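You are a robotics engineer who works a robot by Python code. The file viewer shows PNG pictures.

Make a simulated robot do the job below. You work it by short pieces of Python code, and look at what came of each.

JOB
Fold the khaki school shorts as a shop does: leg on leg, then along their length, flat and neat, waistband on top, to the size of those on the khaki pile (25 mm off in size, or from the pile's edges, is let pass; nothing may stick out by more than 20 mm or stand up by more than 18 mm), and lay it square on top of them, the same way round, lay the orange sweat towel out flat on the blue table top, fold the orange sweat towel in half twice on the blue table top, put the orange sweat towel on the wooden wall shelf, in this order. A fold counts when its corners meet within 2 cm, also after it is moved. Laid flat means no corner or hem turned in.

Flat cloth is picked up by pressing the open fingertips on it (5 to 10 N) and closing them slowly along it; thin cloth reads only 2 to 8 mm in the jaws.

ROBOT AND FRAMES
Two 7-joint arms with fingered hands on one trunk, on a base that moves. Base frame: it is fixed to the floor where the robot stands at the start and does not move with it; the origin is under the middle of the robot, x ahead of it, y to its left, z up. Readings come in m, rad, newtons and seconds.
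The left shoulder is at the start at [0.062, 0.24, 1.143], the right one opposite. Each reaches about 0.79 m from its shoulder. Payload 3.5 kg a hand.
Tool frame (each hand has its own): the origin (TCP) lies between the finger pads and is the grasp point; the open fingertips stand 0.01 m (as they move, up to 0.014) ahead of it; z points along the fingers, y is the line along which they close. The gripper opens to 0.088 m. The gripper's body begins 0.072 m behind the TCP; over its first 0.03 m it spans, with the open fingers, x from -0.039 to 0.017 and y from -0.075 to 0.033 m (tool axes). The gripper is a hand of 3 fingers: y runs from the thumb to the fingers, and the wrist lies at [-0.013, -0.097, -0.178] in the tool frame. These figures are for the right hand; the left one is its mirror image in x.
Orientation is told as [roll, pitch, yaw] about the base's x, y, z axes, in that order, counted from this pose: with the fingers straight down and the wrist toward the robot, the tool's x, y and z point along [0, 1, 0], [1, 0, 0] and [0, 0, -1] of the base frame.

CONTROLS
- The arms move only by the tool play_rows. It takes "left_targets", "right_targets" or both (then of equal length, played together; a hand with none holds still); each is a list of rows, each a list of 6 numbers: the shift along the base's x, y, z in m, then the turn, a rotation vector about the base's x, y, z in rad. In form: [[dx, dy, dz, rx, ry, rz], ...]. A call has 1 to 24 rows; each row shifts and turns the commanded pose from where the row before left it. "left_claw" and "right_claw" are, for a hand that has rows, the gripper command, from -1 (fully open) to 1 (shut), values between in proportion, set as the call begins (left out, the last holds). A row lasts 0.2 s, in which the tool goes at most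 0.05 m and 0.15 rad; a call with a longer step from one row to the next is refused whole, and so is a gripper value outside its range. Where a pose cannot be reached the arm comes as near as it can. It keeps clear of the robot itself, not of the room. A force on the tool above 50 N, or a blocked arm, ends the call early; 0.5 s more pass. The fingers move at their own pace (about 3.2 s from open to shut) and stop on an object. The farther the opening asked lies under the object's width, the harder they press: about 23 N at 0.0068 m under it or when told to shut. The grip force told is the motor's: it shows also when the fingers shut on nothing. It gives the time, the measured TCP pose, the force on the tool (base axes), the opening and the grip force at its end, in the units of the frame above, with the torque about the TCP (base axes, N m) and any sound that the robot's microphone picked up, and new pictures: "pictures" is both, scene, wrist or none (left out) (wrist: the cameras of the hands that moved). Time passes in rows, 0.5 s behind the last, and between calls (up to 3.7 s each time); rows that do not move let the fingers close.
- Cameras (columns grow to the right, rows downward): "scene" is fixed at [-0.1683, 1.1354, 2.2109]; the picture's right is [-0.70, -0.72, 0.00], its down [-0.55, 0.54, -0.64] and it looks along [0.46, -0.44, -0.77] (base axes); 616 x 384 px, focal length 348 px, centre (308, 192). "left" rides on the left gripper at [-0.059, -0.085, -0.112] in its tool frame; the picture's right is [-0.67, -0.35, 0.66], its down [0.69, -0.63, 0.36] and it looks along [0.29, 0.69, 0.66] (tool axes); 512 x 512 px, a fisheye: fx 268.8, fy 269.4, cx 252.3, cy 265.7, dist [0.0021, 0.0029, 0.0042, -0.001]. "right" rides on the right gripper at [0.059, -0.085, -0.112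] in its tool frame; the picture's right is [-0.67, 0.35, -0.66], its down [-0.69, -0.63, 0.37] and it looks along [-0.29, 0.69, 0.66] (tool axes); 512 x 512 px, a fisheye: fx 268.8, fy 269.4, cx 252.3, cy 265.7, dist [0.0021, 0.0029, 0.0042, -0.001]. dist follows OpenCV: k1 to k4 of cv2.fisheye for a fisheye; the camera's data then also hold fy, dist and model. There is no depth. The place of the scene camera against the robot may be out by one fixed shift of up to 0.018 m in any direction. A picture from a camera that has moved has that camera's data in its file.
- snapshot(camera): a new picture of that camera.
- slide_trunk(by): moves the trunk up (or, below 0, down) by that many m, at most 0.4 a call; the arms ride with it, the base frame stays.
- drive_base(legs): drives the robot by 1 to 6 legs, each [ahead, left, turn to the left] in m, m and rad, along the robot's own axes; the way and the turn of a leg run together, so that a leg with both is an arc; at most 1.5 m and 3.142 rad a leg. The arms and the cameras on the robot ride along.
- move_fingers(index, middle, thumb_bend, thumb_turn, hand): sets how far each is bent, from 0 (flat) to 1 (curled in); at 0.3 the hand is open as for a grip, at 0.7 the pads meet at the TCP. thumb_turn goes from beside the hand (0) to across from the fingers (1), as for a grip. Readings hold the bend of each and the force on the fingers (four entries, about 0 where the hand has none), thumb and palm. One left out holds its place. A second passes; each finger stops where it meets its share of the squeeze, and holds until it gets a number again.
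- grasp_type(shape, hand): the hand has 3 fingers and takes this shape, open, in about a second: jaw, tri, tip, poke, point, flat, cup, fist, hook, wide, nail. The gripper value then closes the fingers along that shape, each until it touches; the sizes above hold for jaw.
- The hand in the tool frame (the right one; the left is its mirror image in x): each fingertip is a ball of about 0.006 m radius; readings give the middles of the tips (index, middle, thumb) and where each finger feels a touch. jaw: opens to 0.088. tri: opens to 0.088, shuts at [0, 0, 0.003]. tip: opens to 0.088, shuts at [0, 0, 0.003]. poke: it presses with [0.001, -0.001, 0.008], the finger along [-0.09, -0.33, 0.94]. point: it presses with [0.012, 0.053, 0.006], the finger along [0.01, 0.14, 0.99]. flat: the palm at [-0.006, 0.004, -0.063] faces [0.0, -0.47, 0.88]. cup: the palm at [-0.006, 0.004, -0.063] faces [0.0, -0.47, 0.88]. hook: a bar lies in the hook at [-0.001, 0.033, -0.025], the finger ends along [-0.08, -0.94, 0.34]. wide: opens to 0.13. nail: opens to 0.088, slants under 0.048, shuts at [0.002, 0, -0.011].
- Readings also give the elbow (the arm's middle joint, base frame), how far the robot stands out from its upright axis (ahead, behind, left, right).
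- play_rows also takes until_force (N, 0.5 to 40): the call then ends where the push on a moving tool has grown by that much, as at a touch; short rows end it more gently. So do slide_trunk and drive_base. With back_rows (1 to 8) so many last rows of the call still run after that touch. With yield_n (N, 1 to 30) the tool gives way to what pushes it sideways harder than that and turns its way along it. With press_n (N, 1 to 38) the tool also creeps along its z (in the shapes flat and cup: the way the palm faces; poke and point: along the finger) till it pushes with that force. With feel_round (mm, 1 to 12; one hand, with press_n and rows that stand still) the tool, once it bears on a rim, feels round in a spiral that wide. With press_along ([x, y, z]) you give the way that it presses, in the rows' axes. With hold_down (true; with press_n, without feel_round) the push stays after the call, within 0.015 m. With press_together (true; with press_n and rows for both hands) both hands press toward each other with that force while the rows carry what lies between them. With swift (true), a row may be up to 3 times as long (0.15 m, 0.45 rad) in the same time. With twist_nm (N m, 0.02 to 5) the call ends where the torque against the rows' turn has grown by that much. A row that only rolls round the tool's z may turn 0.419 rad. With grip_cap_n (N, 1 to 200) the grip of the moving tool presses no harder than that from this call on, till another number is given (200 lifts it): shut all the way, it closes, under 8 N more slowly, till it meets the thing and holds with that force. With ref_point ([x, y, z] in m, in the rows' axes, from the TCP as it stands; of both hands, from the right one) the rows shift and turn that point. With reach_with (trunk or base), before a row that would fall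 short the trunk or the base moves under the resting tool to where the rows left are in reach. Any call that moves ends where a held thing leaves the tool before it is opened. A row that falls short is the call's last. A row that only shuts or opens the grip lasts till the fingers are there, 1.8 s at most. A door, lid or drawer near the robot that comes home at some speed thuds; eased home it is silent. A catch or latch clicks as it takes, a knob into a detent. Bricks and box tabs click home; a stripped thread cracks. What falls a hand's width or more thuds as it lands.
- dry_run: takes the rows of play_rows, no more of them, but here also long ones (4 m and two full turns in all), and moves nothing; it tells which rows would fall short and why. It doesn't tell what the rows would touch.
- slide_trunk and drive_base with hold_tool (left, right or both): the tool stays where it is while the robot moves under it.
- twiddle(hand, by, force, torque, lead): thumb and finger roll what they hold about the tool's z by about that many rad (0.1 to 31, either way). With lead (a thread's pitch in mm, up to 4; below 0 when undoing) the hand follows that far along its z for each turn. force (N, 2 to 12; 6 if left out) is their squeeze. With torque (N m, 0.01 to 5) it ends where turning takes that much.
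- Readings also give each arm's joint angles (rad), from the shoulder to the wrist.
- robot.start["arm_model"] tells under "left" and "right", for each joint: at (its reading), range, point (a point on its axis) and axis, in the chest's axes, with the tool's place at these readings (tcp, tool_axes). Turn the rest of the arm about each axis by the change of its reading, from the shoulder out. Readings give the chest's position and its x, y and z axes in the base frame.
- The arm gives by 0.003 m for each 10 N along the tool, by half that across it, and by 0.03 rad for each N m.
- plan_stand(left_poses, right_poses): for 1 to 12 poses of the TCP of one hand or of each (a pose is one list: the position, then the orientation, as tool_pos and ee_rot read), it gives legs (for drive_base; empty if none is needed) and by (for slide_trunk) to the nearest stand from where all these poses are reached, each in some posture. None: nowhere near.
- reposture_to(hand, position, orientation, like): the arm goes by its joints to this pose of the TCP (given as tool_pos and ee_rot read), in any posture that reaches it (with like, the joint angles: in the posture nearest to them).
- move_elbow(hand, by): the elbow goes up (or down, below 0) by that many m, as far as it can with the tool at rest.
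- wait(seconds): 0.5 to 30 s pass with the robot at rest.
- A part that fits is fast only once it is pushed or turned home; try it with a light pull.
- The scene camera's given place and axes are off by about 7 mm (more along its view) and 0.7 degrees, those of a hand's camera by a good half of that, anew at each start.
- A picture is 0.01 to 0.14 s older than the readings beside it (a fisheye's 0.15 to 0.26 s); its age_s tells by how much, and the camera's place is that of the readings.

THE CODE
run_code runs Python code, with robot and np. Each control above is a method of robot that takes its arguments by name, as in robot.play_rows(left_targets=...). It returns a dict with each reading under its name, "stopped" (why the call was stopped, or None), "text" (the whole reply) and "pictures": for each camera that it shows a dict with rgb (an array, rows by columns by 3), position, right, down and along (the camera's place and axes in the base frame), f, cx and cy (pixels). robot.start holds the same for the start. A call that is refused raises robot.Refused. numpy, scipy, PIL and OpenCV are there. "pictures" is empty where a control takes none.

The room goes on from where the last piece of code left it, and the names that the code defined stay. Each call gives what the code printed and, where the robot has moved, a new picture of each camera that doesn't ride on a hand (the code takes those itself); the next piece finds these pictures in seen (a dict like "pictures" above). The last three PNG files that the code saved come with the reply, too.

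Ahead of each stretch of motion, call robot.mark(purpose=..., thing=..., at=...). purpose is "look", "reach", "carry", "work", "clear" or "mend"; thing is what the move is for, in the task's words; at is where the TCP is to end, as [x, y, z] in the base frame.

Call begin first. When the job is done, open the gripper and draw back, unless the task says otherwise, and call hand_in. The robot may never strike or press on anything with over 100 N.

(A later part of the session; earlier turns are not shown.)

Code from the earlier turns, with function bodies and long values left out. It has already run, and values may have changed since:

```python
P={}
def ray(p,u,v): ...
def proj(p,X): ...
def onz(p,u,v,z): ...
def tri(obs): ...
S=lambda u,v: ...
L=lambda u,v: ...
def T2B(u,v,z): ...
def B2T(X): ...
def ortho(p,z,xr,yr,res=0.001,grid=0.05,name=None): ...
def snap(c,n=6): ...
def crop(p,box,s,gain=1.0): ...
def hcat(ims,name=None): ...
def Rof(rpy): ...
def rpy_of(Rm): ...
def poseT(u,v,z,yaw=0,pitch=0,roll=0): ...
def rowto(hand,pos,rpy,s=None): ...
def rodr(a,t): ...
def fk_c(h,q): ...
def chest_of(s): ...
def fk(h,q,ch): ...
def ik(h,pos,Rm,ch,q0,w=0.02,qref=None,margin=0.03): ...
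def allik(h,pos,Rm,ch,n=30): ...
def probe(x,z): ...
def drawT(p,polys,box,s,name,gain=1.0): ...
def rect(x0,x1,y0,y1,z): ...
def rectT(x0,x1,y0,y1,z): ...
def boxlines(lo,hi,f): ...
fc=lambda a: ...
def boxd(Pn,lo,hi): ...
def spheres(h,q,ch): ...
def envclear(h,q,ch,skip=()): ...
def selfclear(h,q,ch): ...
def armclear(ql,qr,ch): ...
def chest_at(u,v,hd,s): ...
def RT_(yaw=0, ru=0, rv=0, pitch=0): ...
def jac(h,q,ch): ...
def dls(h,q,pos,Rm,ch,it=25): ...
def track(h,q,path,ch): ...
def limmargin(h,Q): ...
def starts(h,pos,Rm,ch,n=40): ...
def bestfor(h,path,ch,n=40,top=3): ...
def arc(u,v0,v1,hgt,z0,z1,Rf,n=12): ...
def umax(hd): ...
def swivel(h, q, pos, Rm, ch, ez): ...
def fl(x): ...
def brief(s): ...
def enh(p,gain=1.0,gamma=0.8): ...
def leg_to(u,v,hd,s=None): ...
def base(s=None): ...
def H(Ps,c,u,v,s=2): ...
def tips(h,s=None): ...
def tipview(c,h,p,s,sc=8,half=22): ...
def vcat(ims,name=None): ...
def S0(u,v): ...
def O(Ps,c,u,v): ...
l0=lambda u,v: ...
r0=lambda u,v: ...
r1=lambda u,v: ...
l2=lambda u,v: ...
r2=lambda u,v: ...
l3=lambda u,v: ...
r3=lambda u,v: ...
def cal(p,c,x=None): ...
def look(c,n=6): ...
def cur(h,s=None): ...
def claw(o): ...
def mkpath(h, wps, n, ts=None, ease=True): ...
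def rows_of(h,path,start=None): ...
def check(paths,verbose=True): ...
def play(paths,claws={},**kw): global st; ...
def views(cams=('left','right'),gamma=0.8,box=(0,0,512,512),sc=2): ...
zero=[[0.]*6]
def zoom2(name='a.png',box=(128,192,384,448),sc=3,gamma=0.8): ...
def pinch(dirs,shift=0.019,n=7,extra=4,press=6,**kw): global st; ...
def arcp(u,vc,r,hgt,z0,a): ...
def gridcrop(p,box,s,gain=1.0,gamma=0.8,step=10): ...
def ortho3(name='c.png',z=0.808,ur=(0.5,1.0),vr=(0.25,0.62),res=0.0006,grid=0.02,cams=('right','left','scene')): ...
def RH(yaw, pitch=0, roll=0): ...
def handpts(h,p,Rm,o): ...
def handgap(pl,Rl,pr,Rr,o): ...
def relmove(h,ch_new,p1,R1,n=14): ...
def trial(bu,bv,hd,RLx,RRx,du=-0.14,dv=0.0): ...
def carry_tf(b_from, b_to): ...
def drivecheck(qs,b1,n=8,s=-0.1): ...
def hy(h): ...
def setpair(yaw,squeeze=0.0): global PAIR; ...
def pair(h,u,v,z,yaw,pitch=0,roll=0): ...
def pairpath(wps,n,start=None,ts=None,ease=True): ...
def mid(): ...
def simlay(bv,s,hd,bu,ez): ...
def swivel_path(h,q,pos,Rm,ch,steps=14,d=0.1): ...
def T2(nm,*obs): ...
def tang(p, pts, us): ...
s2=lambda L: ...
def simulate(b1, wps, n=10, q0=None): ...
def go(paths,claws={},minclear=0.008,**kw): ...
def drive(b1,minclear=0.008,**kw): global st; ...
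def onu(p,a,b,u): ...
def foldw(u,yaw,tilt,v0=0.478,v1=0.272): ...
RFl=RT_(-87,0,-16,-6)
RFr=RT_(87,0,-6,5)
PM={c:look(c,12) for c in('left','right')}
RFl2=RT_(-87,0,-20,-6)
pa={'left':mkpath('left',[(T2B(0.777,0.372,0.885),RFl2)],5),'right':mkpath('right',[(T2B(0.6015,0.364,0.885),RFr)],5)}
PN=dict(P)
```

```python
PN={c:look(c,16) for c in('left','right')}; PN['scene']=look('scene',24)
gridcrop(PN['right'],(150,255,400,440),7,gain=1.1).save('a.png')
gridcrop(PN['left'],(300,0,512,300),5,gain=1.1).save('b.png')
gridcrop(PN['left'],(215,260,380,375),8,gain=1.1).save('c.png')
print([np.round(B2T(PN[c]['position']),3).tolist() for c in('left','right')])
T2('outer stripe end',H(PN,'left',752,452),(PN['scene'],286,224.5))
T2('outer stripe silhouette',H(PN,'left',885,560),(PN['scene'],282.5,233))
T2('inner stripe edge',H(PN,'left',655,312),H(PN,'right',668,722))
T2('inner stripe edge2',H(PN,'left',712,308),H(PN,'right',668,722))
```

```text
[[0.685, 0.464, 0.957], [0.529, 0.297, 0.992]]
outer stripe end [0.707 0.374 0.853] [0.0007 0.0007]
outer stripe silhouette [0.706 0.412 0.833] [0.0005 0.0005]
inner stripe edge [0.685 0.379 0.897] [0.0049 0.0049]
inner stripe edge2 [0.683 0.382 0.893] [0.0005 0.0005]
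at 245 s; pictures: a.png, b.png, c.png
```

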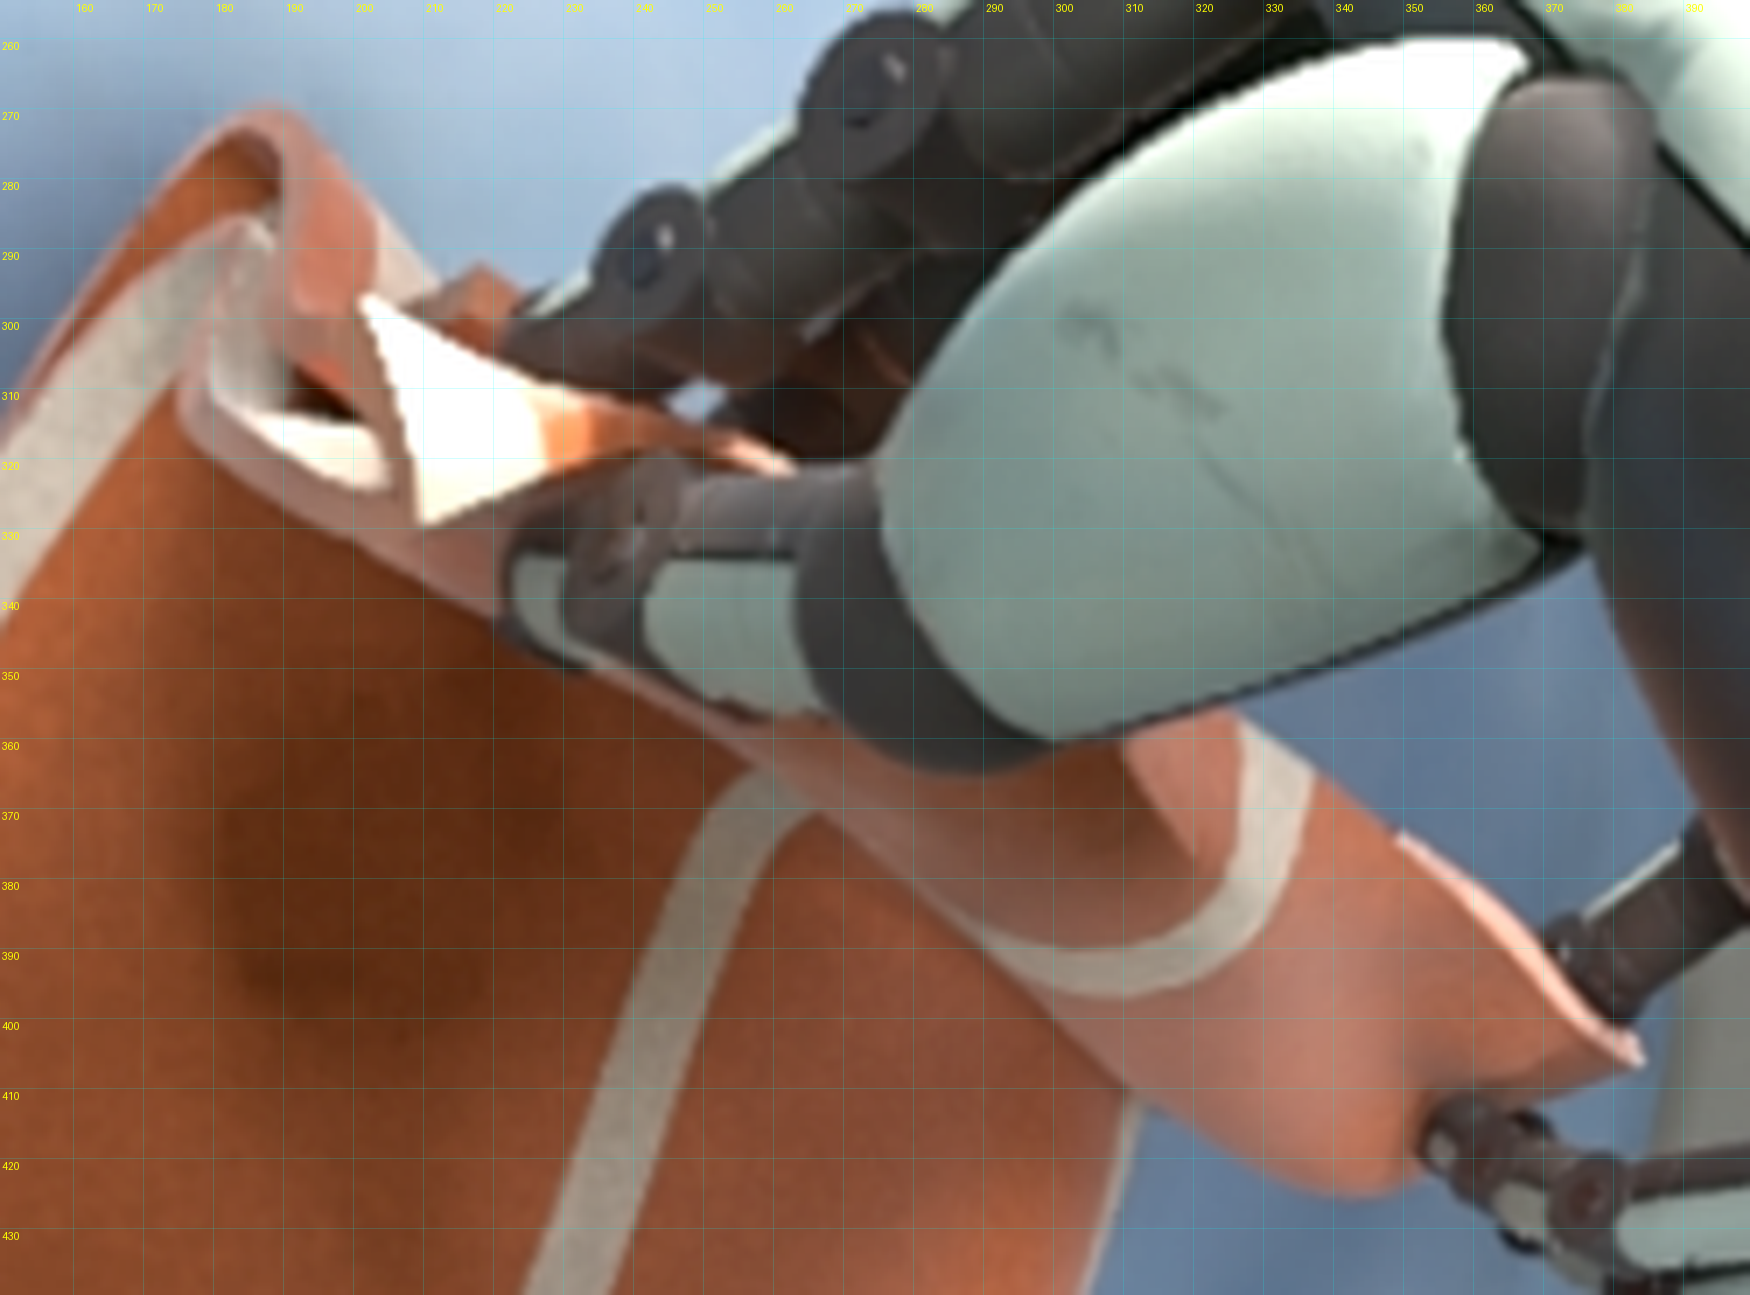

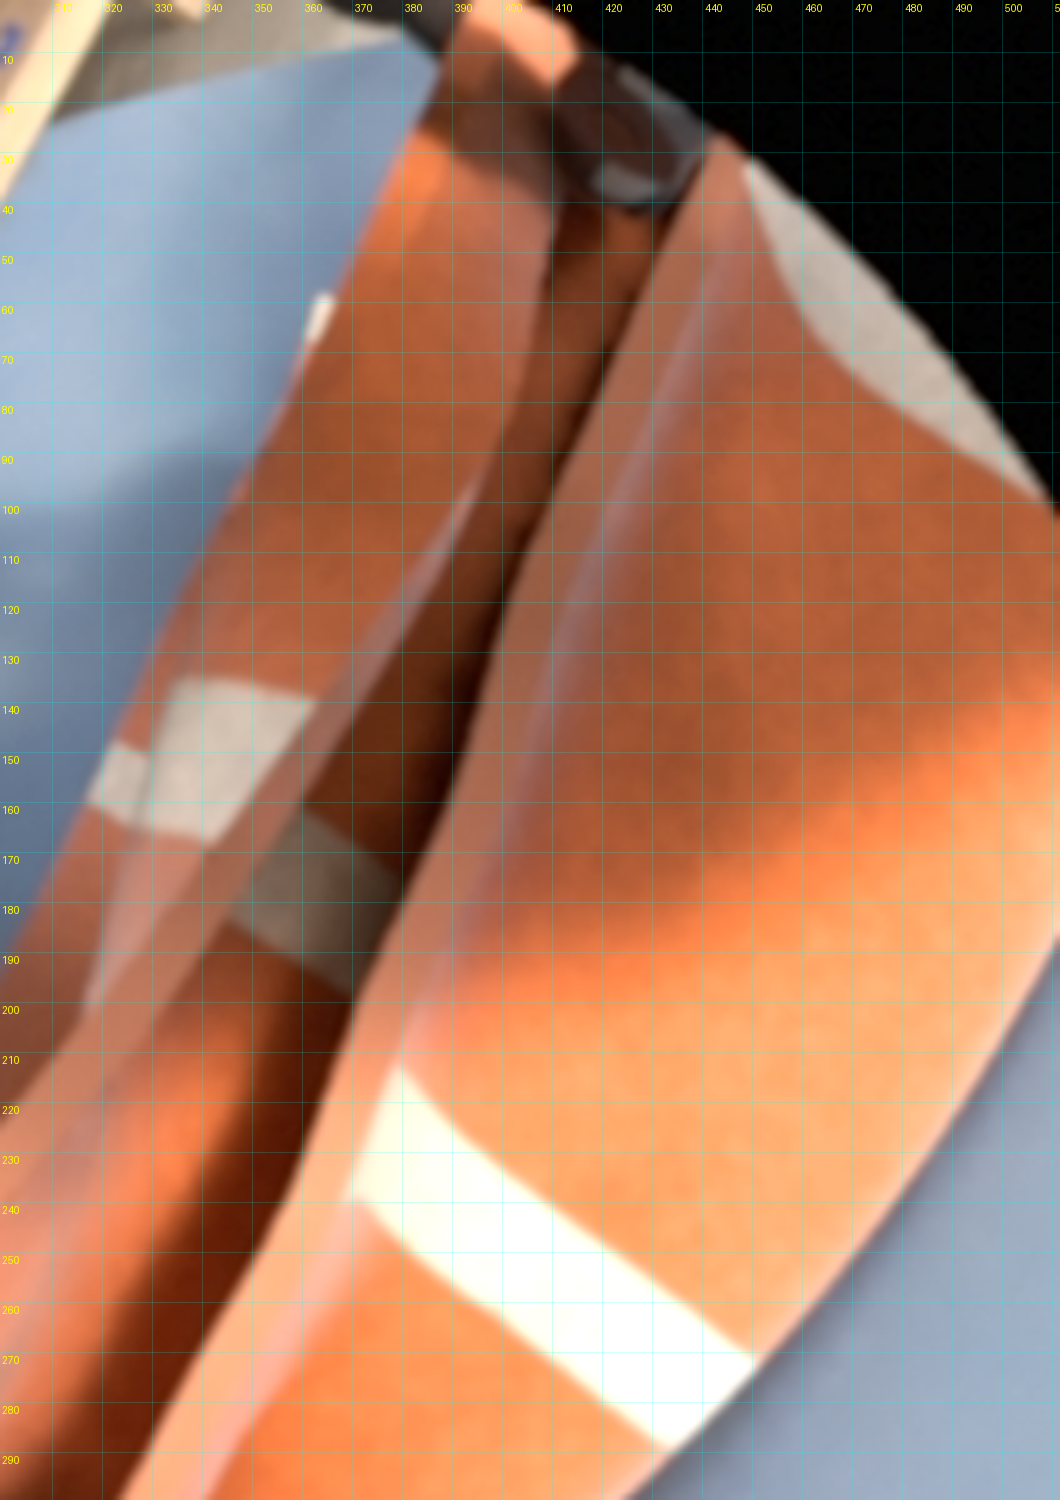

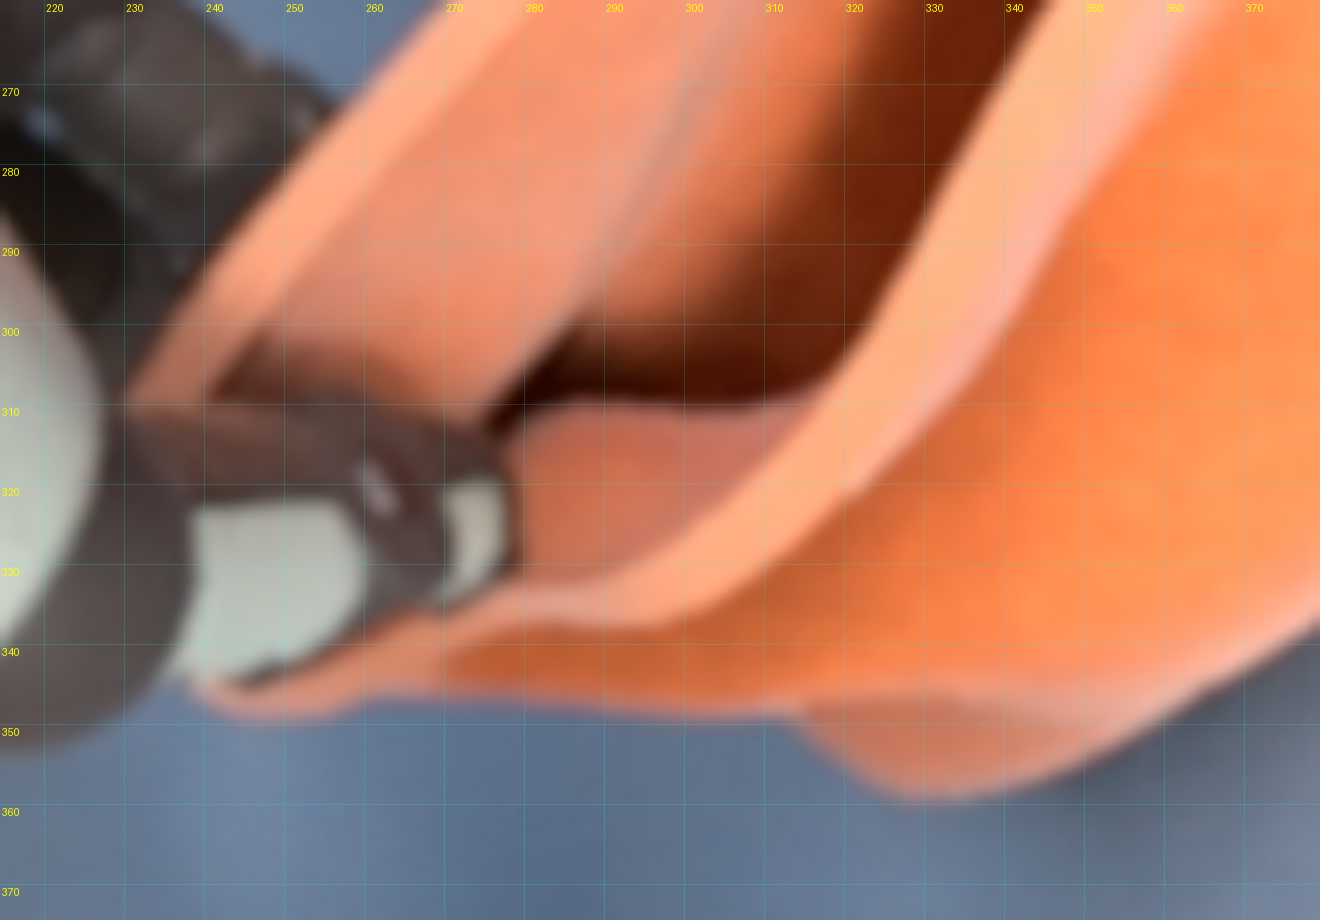

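```python
robot.mark(purpose='mend',thing='orange sweat towel',at=fl(T2B(0.6015,0.48,0.845)))
pa={'left':mkpath('left',[(T2B(0.777,0.43,0.858),RFl),(T2B(0.7765,0.467,0.828),RFl)],8),'right':mkpath('right',[(T2B(0.6015,0.421,0.858),RFr),(T2B(0.6015,0.457,0.828),RFr)],8)}
if go(pa):
    P1={c:look(c,2) for c in('left','right')}
    pa={'left':[cur('left')]*2+mkpath('left',[(T2B(0.7765,0.488,0.832),RFl),(T2B(0.7765,0.492,0.85),RFl)],8,ease=False),
        'right':[cur('right')]*2+mkpath('right',[(T2B(0.6015,0.478,0.832),RFr),(T2B(0.6015,0.482,0.85),RFr)],8,ease=False)}
    go(pa,{'left':0.05,'right':0.05}); views()
    ortho3('c.png',z=0.807,ur=(0.54,0.84),vr=(0.19,0.55),res=0.0006,grid=0.02)
```

```text
left ikerr 0.0004 (0.024, 'wrist-shelf') (0.17, 'upper-trunk') lim 0.88 maxstep 0.018 0.018 qend [ 1.31  0.72 -0.66  1.22  1.98 -1.36 -0.72] elbow [0.487 0.715 0.942]
right ikerr 0.0004 (0.069, 'fore-table') (0.151, 'upper-trunk') lim 0.67 maxstep 0.018 0.001 qend [ 1.43  0.39 -0.89  1.64  1.65 -1.58  0.28] elbow [0.507 0.113 0.931]
arms (0.064, 'Lcam-Rfing')
dry: ['every row is in reach']
t 247.4 stopped None
left T [0.7769 0.4682 0.8277] rot [0.281, -0.11, -1.251] F [0.6, -0.3, 1.0] open 0.0012 grip 11.3 ff [0.1, 0.0, 0.0, 0.0, 0.0, 0.0] q [1.316, 0.721, -0.654, 1.216, 1.977, -1.37, -0.717] (0.061, 'wrist-shelf')
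right T [0.6019 0.4585 0.828 ] rot [-0.1, 0.077, 1.813] F [0.1, -0.5, -0.2] open 0.0 grip 10.6 ff [0.0, 0.0, 0.0, 0.0, 0.0, 0.0] q [1.426, 0.396, -0.88, 1.642, 1.648, -1.587, 0.283] (0.069, 'fore-table')
  >> left joints allow a turn about the tool's z of: [0.873, -1.571]
  >> right joints allow a turn about the tool's z of: [1.745, -1.745]
left ikerr 0.0001 (0.044, 'wrist-shelf') (0.184, 'upper-trunk') lim 0.82 maxstep 0.006 0.002 qend [ 1.32  0.78 -0.63  1.22  2.04 -1.42 -0.72] elbow [0.483 0.729 0.953]
right ikerr 0.0001 (0.068, 'fore-table') (0.143, 'upper-trunk') lim 0.73 maxstep 0.006 0.002 qend [ 1.5   0.33 -0.88  1.57  1.67 -1.61  0.31] elbow [0.513 0.138 0.948]
arms (0.071, 'Lcam-Rfing')
dry: ['every row is in reach']
t 250.7 stopped None
left T [0.7766 0.4922 0.8503] rot [0.285, -0.119, -1.244] F [1.3, -0.4, 1.1] open 0.0493 grip 0.1 ff [0.1, 0.0, 0.0, 0.0, 0.0, 0.0] q [1.319, 0.782, -0.623, 1.241, 2.037, -1.417, -0.705] (0.043, 'wrist-shelf')
right T [0.6013 0.4815 0.8498] rot [-0.105, 0.085, 1.813] F [0.1, 0.1, -1.0] open 0.0505 grip 0.1 ff [0.1, 0.0, 0.0, 0.1, 0.0, 0.0] q [1.508, 0.344, -0.888, 1.581, 1.676, -1.609, 0.321] (0.089, 'upper-table')
  >> left joints allow a turn about the tool's z of: [1.047, -1.571]
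  >> right joints allow a turn about the tool's z of: [1.92, -1.396]
at 251 s; pictures: scene, a.png, b.png, c.png
```

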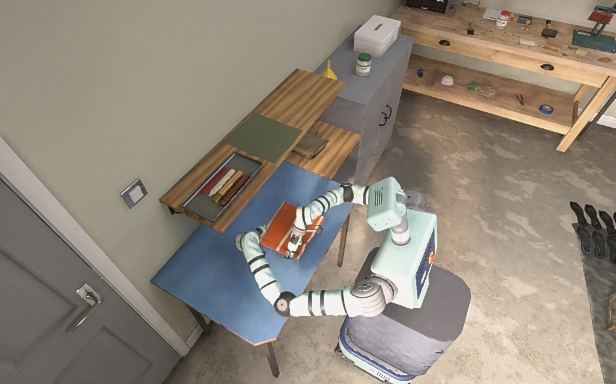

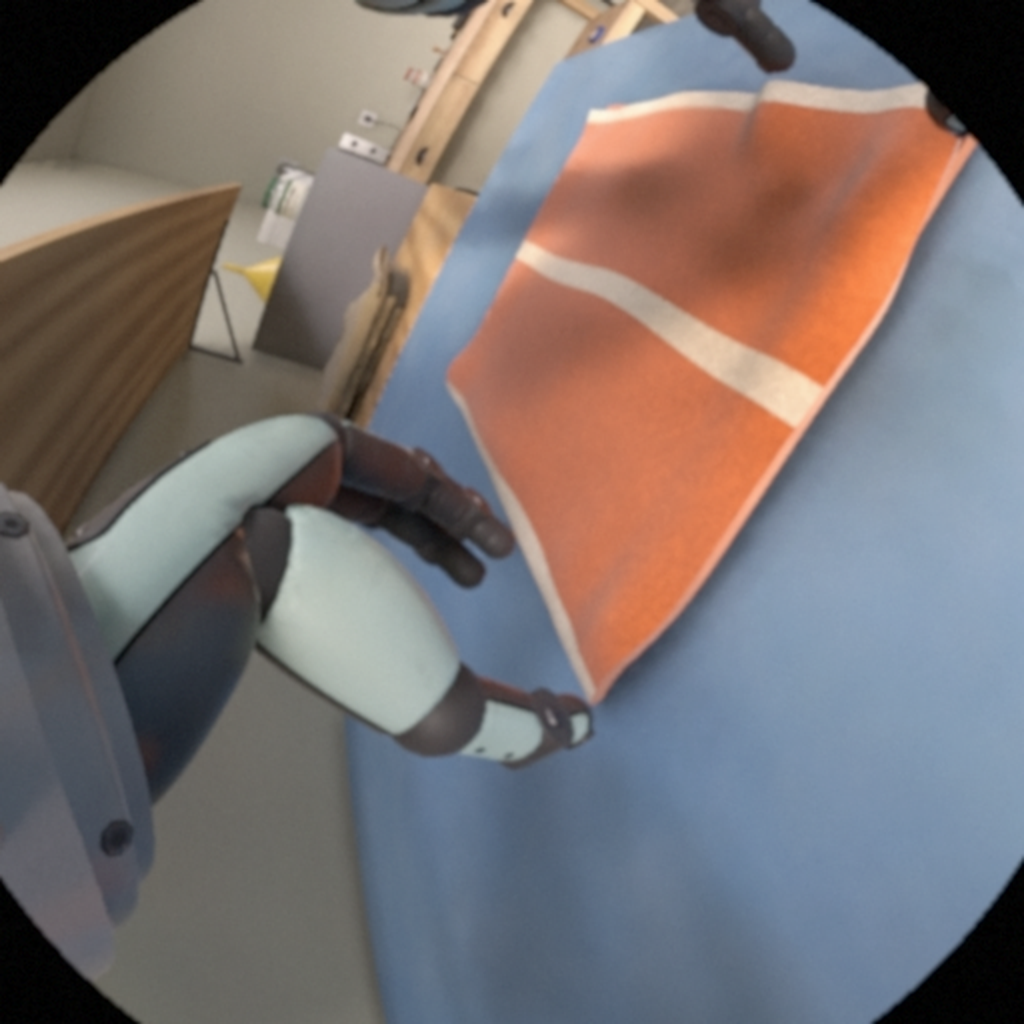

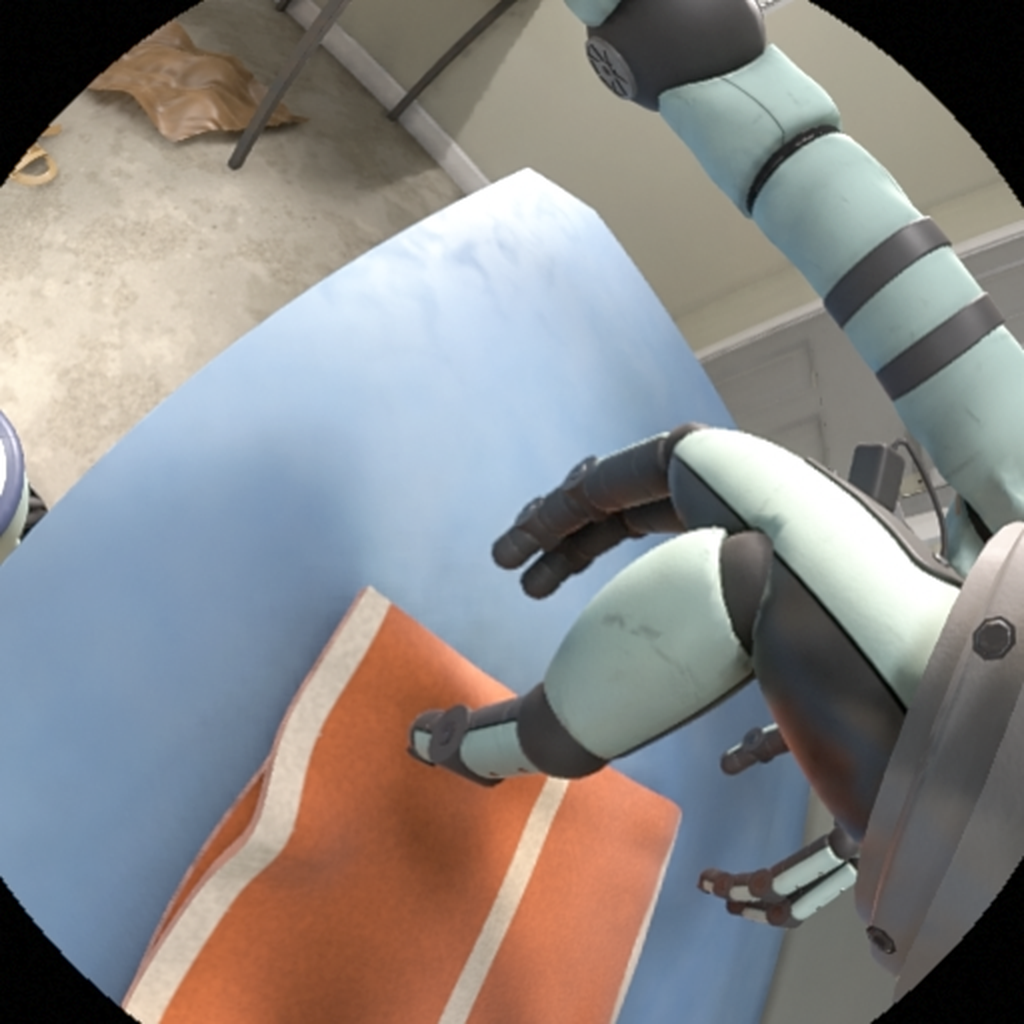

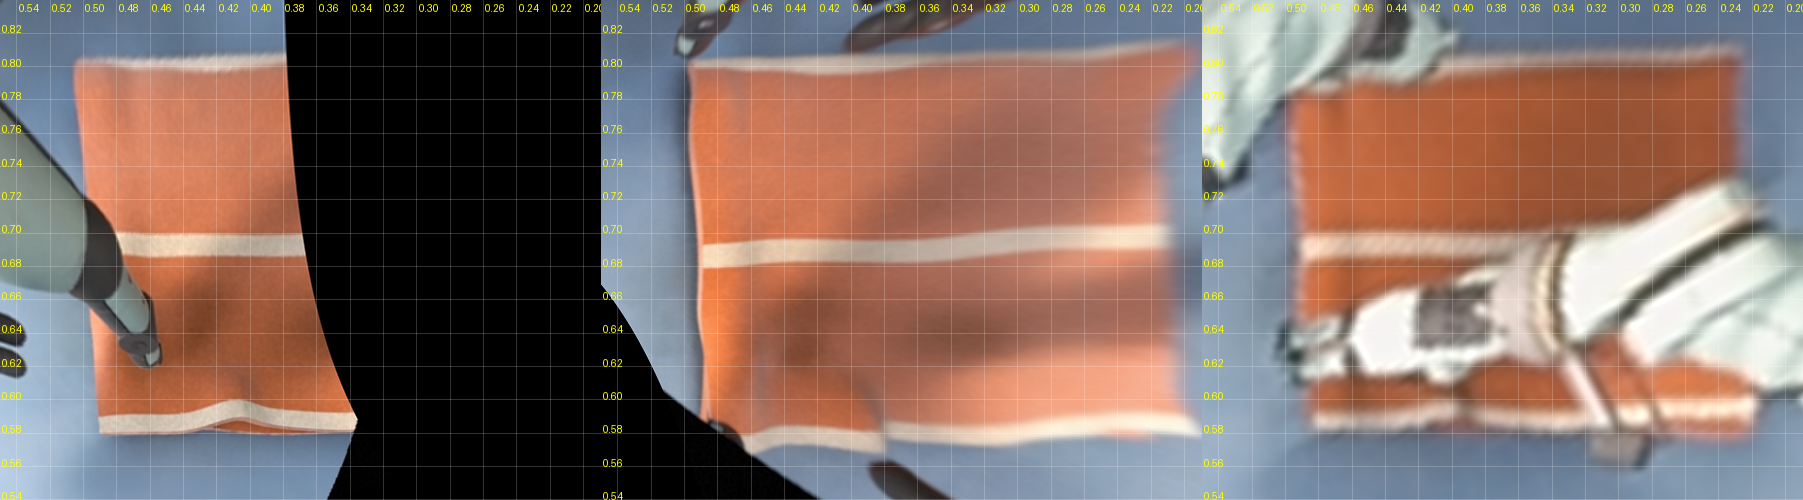

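```python
PO={c:look(c,24) for c in('left','right')}; PO['scene']=look('scene',24)
gridcrop(PO['left'],(400,30,512,230),7,gain=1.05).save('a.png')
gridcrop(PO['left'],(280,200,420,365),8,gain=1.05).save('b.png')
gridcrop(PO['right'],(100,280,220,450),8,gain=1.05).save('c.png')
T2('top corner',H(PO,'right',369,587),(PO['scene'],298.5,259.5))
T2('stripe end',H(PO,'left',810,408),H(PO,'right',557,778))
print([np.round(B2T(PO[c]['position']),3).tolist() for c in('left','right')])
```

```text
top corner [0.578 0.486 0.814] [0.0005 0.0005]
stripe end [0.69  0.482 0.804] [0.0056 0.0056]
[[0.689, 0.585, 0.929], [0.529, 0.415, 0.958]]
at 251 s; pictures: a.png, b.png, c.png
```

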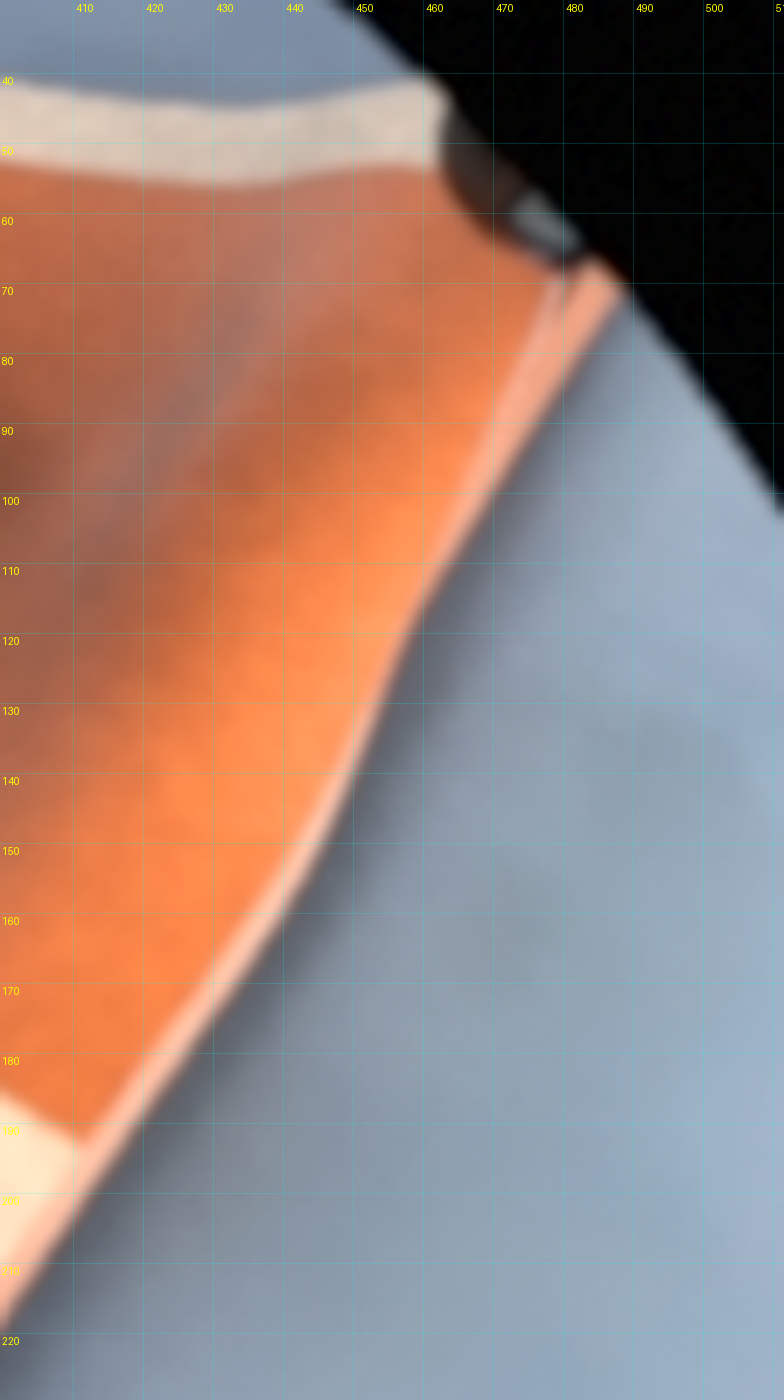

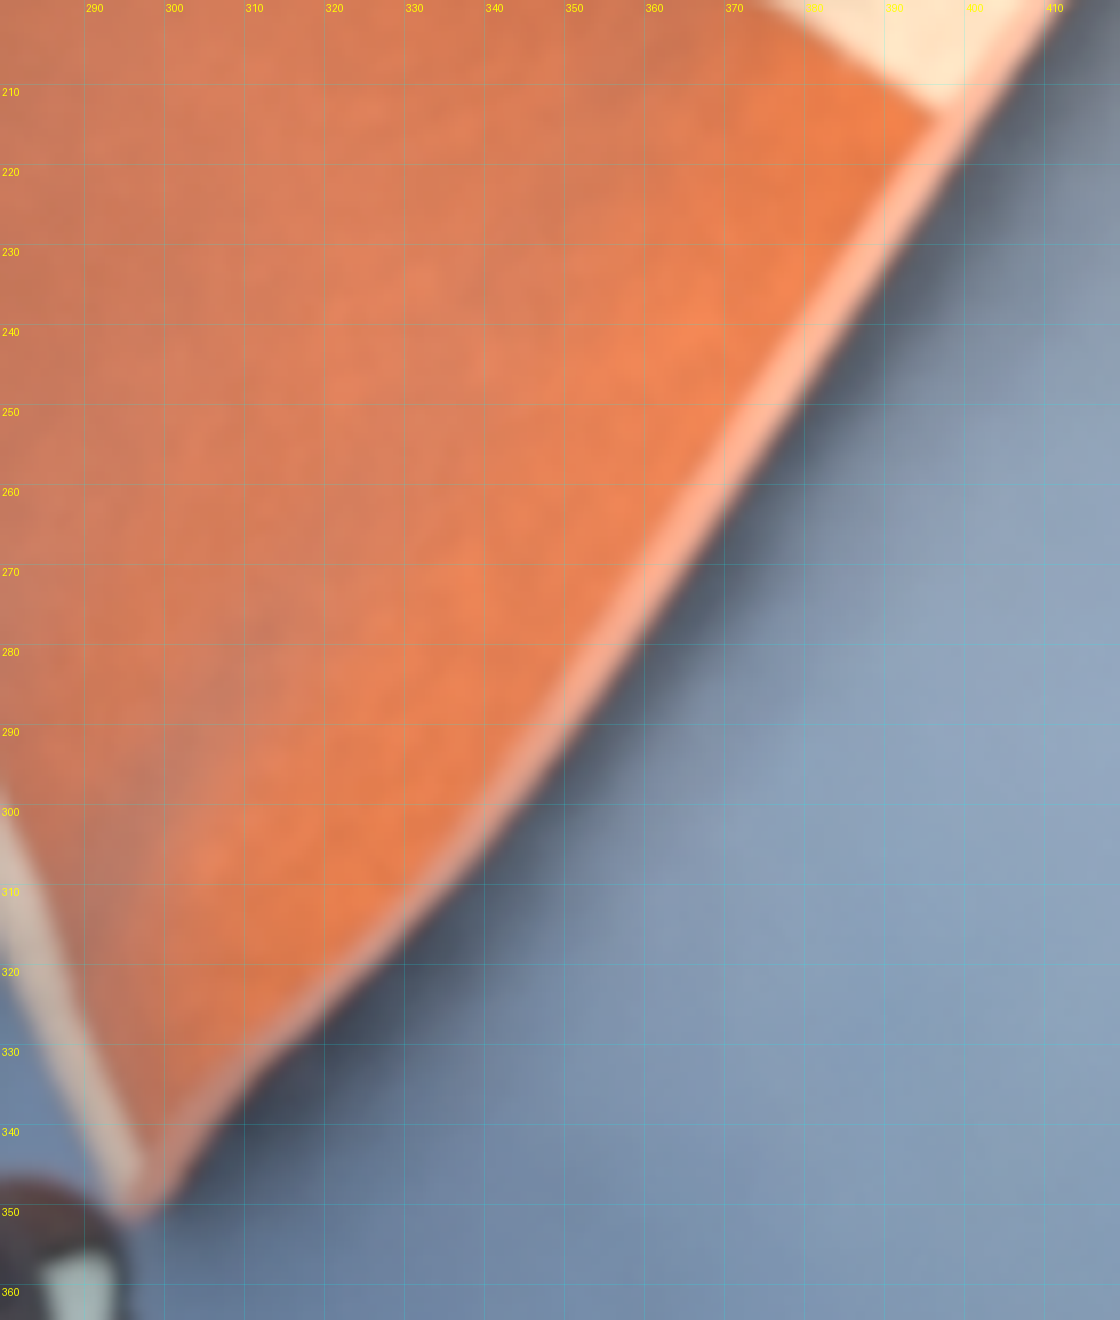

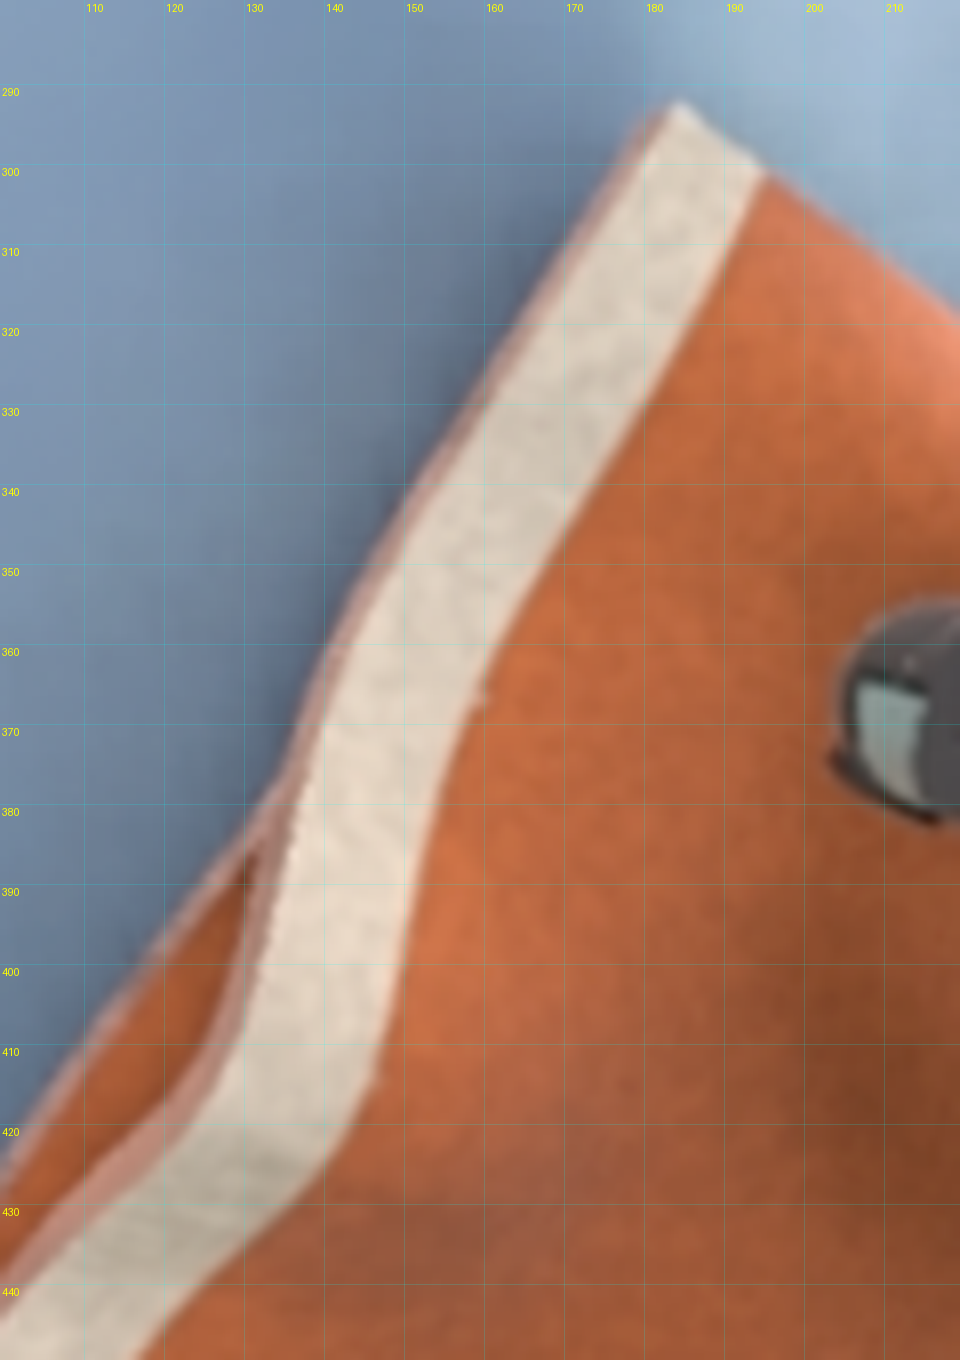

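```python
crop(enh(P1['left'],1,0.8),(200,0,512,400),3).save('a.png')
ims=[ortho(enh(PO[c],1.0),0.809,(0.56,0.82),(0.42,0.53),res=0.00025,grid=0.01) for c in ('left','right','scene')]
hcat(ims,'b.png')
```

```text
at 251 s; pictures: a.png, b.png
```

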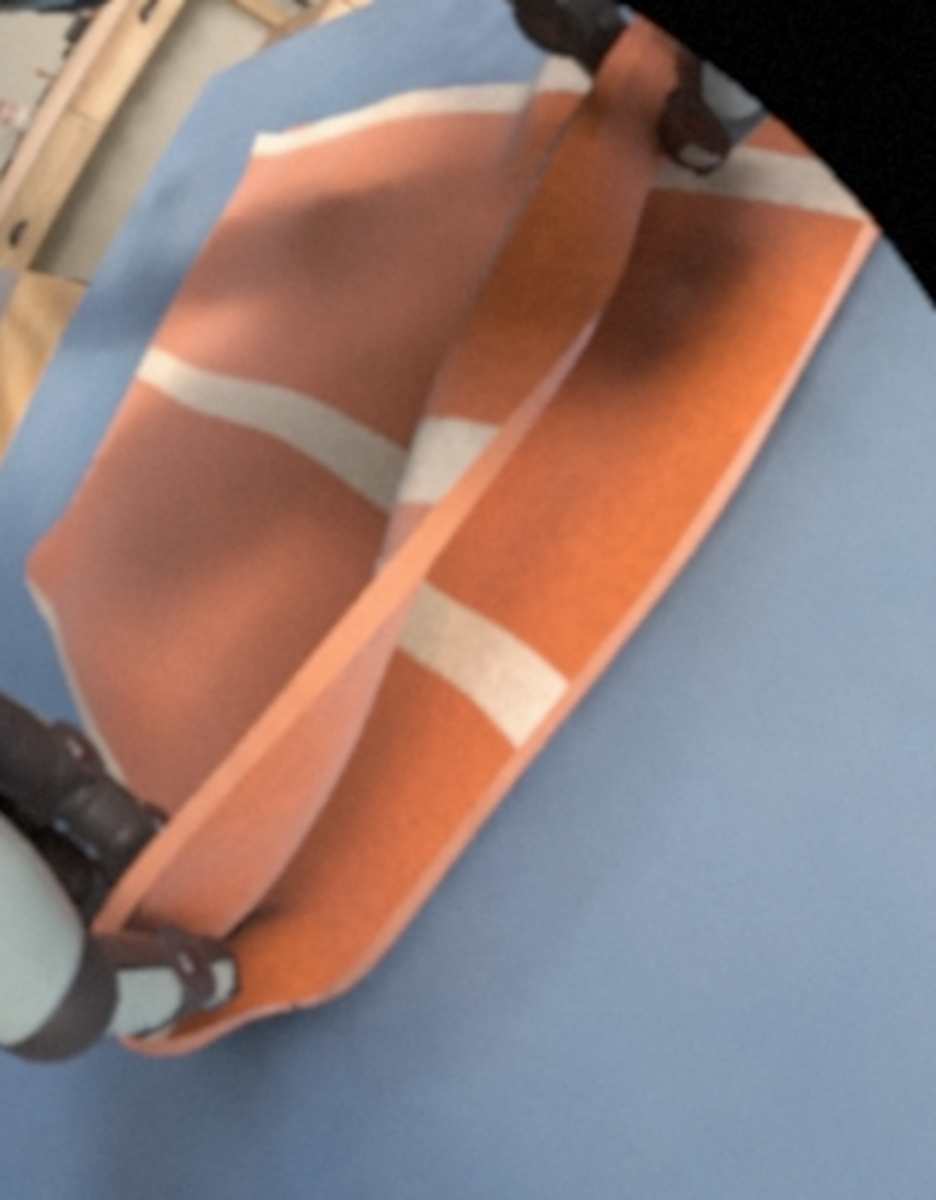

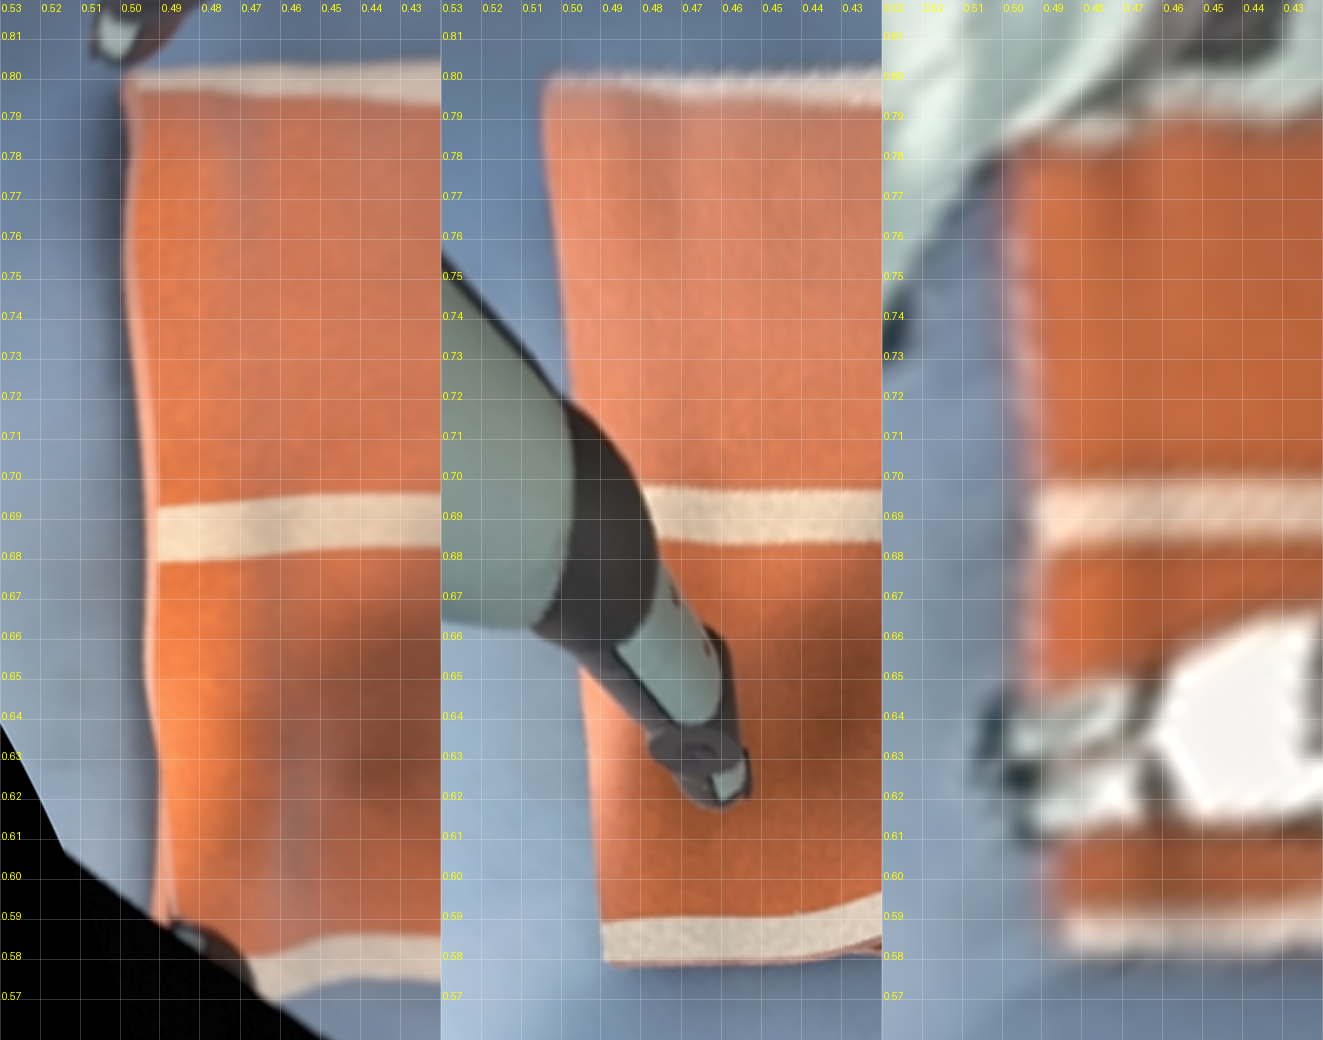

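```python
print('lower edge before',[np.round(B2T(onz(P1['left'],200+a/3,b/3,0.803)),3).tolist() for a,b in [(872,228),(700,530),(545,720),(400,930),(340,990)]])
robot.mark(purpose='reach',thing='orange sweat towel',at=fl(T2B(0.603,0.4535,0.817)))
RFl=RT_(-88,0,-14,0); RFr=RT_(88,0,-4,-1)
pa={'left':mkpath('left',[(T2B(0.776,0.462,0.84),RFl),(T2B(0.775,0.4565,0.8185),RFl)],6),'right':mkpath('right',[(T2B(0.603,0.458,0.84),RFr),(T2B(0.603,0.4535,0.818),RFr)],6)}
if go(pa,{'left':0.043,'right':0.043}):
    st=robot.play_rows(left_targets=zero*4,right_targets=zero*4,press_n=8,press_along=[0,0,-1]); brief(st)
    for h in ('left','right'): print(h,np.round([B2T(t) for t in tips(h)],3).tolist())
    views(box=(128,192,384,448),sc=3)
```

```text
lower edge before [[0.607, 0.485, 0.803], [0.669, 0.485, 0.803], [0.708, 0.482, 0.803], [0.751, 0.486, 0.803], [0.768, 0.485, 0.803]]
left ikerr 0.0002 (0.039, 'wrist-shelf') (0.18, 'upper-trunk') lim 0.84 maxstep 0.012 0.035 qend [ 1.37  0.68 -0.73  1.18  1.93 -1.41 -0.63] elbow [0.496 0.699 0.951]
right ikerr 0.0002 (0.044, 'fore-table') (0.146, 'upper-trunk') lim 0.76 maxstep 0.012 0.035 qend [ 1.33  0.41 -0.83  1.65  1.64 -1.5   0.15] elbow [0.495 0.1   0.908]
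arms (0.067, 'Lcam-Rfing')
dry: ['every row is in reach']
t 252.4 stopped None
left T [0.7743 0.4562 0.8187] rot [0.244, -0.007, -1.234] F [-0.9, 0.3, 1.0] open 0.0426 grip 0.0 ff [0.0, 0.0, 0.1, 0.1, 0.0, 0.1] q [1.374, 0.686, -0.728, 1.19, 1.923, -1.415, -0.614] (0.057, 'wrist-shelf')
right T [0.6031 0.4535 0.8185] rot [-0.072, -0.023, 1.845] F [0.3, 0.7, 0.2] open 0.0426 grip 0.1 ff [0.1, 0.0, 0.1, 0.0, 0.0, 0.1] q [1.325, 0.407, -0.81, 1.656, 1.642, -1.518, 0.155] (0.042, 'fore-table')
  >> left joints allow a turn about the tool's z of: [0.698, -1.396]
  >> right joints allow a turn about the tool's z of: [1.745, -1.571]
t 253.7 stopped None
left T [0.7742 0.4555 0.8157] rot [0.244, -0.009, -1.234] F [-1.3, 1.5, 7.5] open 0.0423 grip 0.1 ff [0.1, 0.0, 0.0, 0.1, 0.0, 0.0] q [1.37, 0.677, -0.728, 1.18, 1.918, -1.408, -0.628] (0.06, 'wrist-shelf')
right T [0.6022 0.4532 0.8151] rot [-0.073, -0.021, 1.845] F [-0.7, 1.5, 7.8] open 0.0429 grip 0.1 ff [0.0, 0.0, 0.0, 0.0, 0.0, 0.0] q [1.318, 0.405, -0.813, 1.653, 1.634, -1.513, 0.147] (0.04, 'fore-table')
  >> left_mean force: [-1.24, 1.21, 4.8]
  >> right_mean force: [-0.56, 1.42, 5.48]
  >> left joints allow a turn about the tool's z of: [0.698, -1.396]
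  >> right joints allow a turn about the tool's z of: [1.745, -1.571]
left [[0.77, 0.428, 0.812], [0.785, 0.429, 0.816], [0.774, 0.484, 0.813]]
right [[0.599, 0.481, 0.813], [0.612, 0.479, 0.813], [0.602, 0.425, 0.813]]
at 254 s; pictures: scene, a.png, b.png
```

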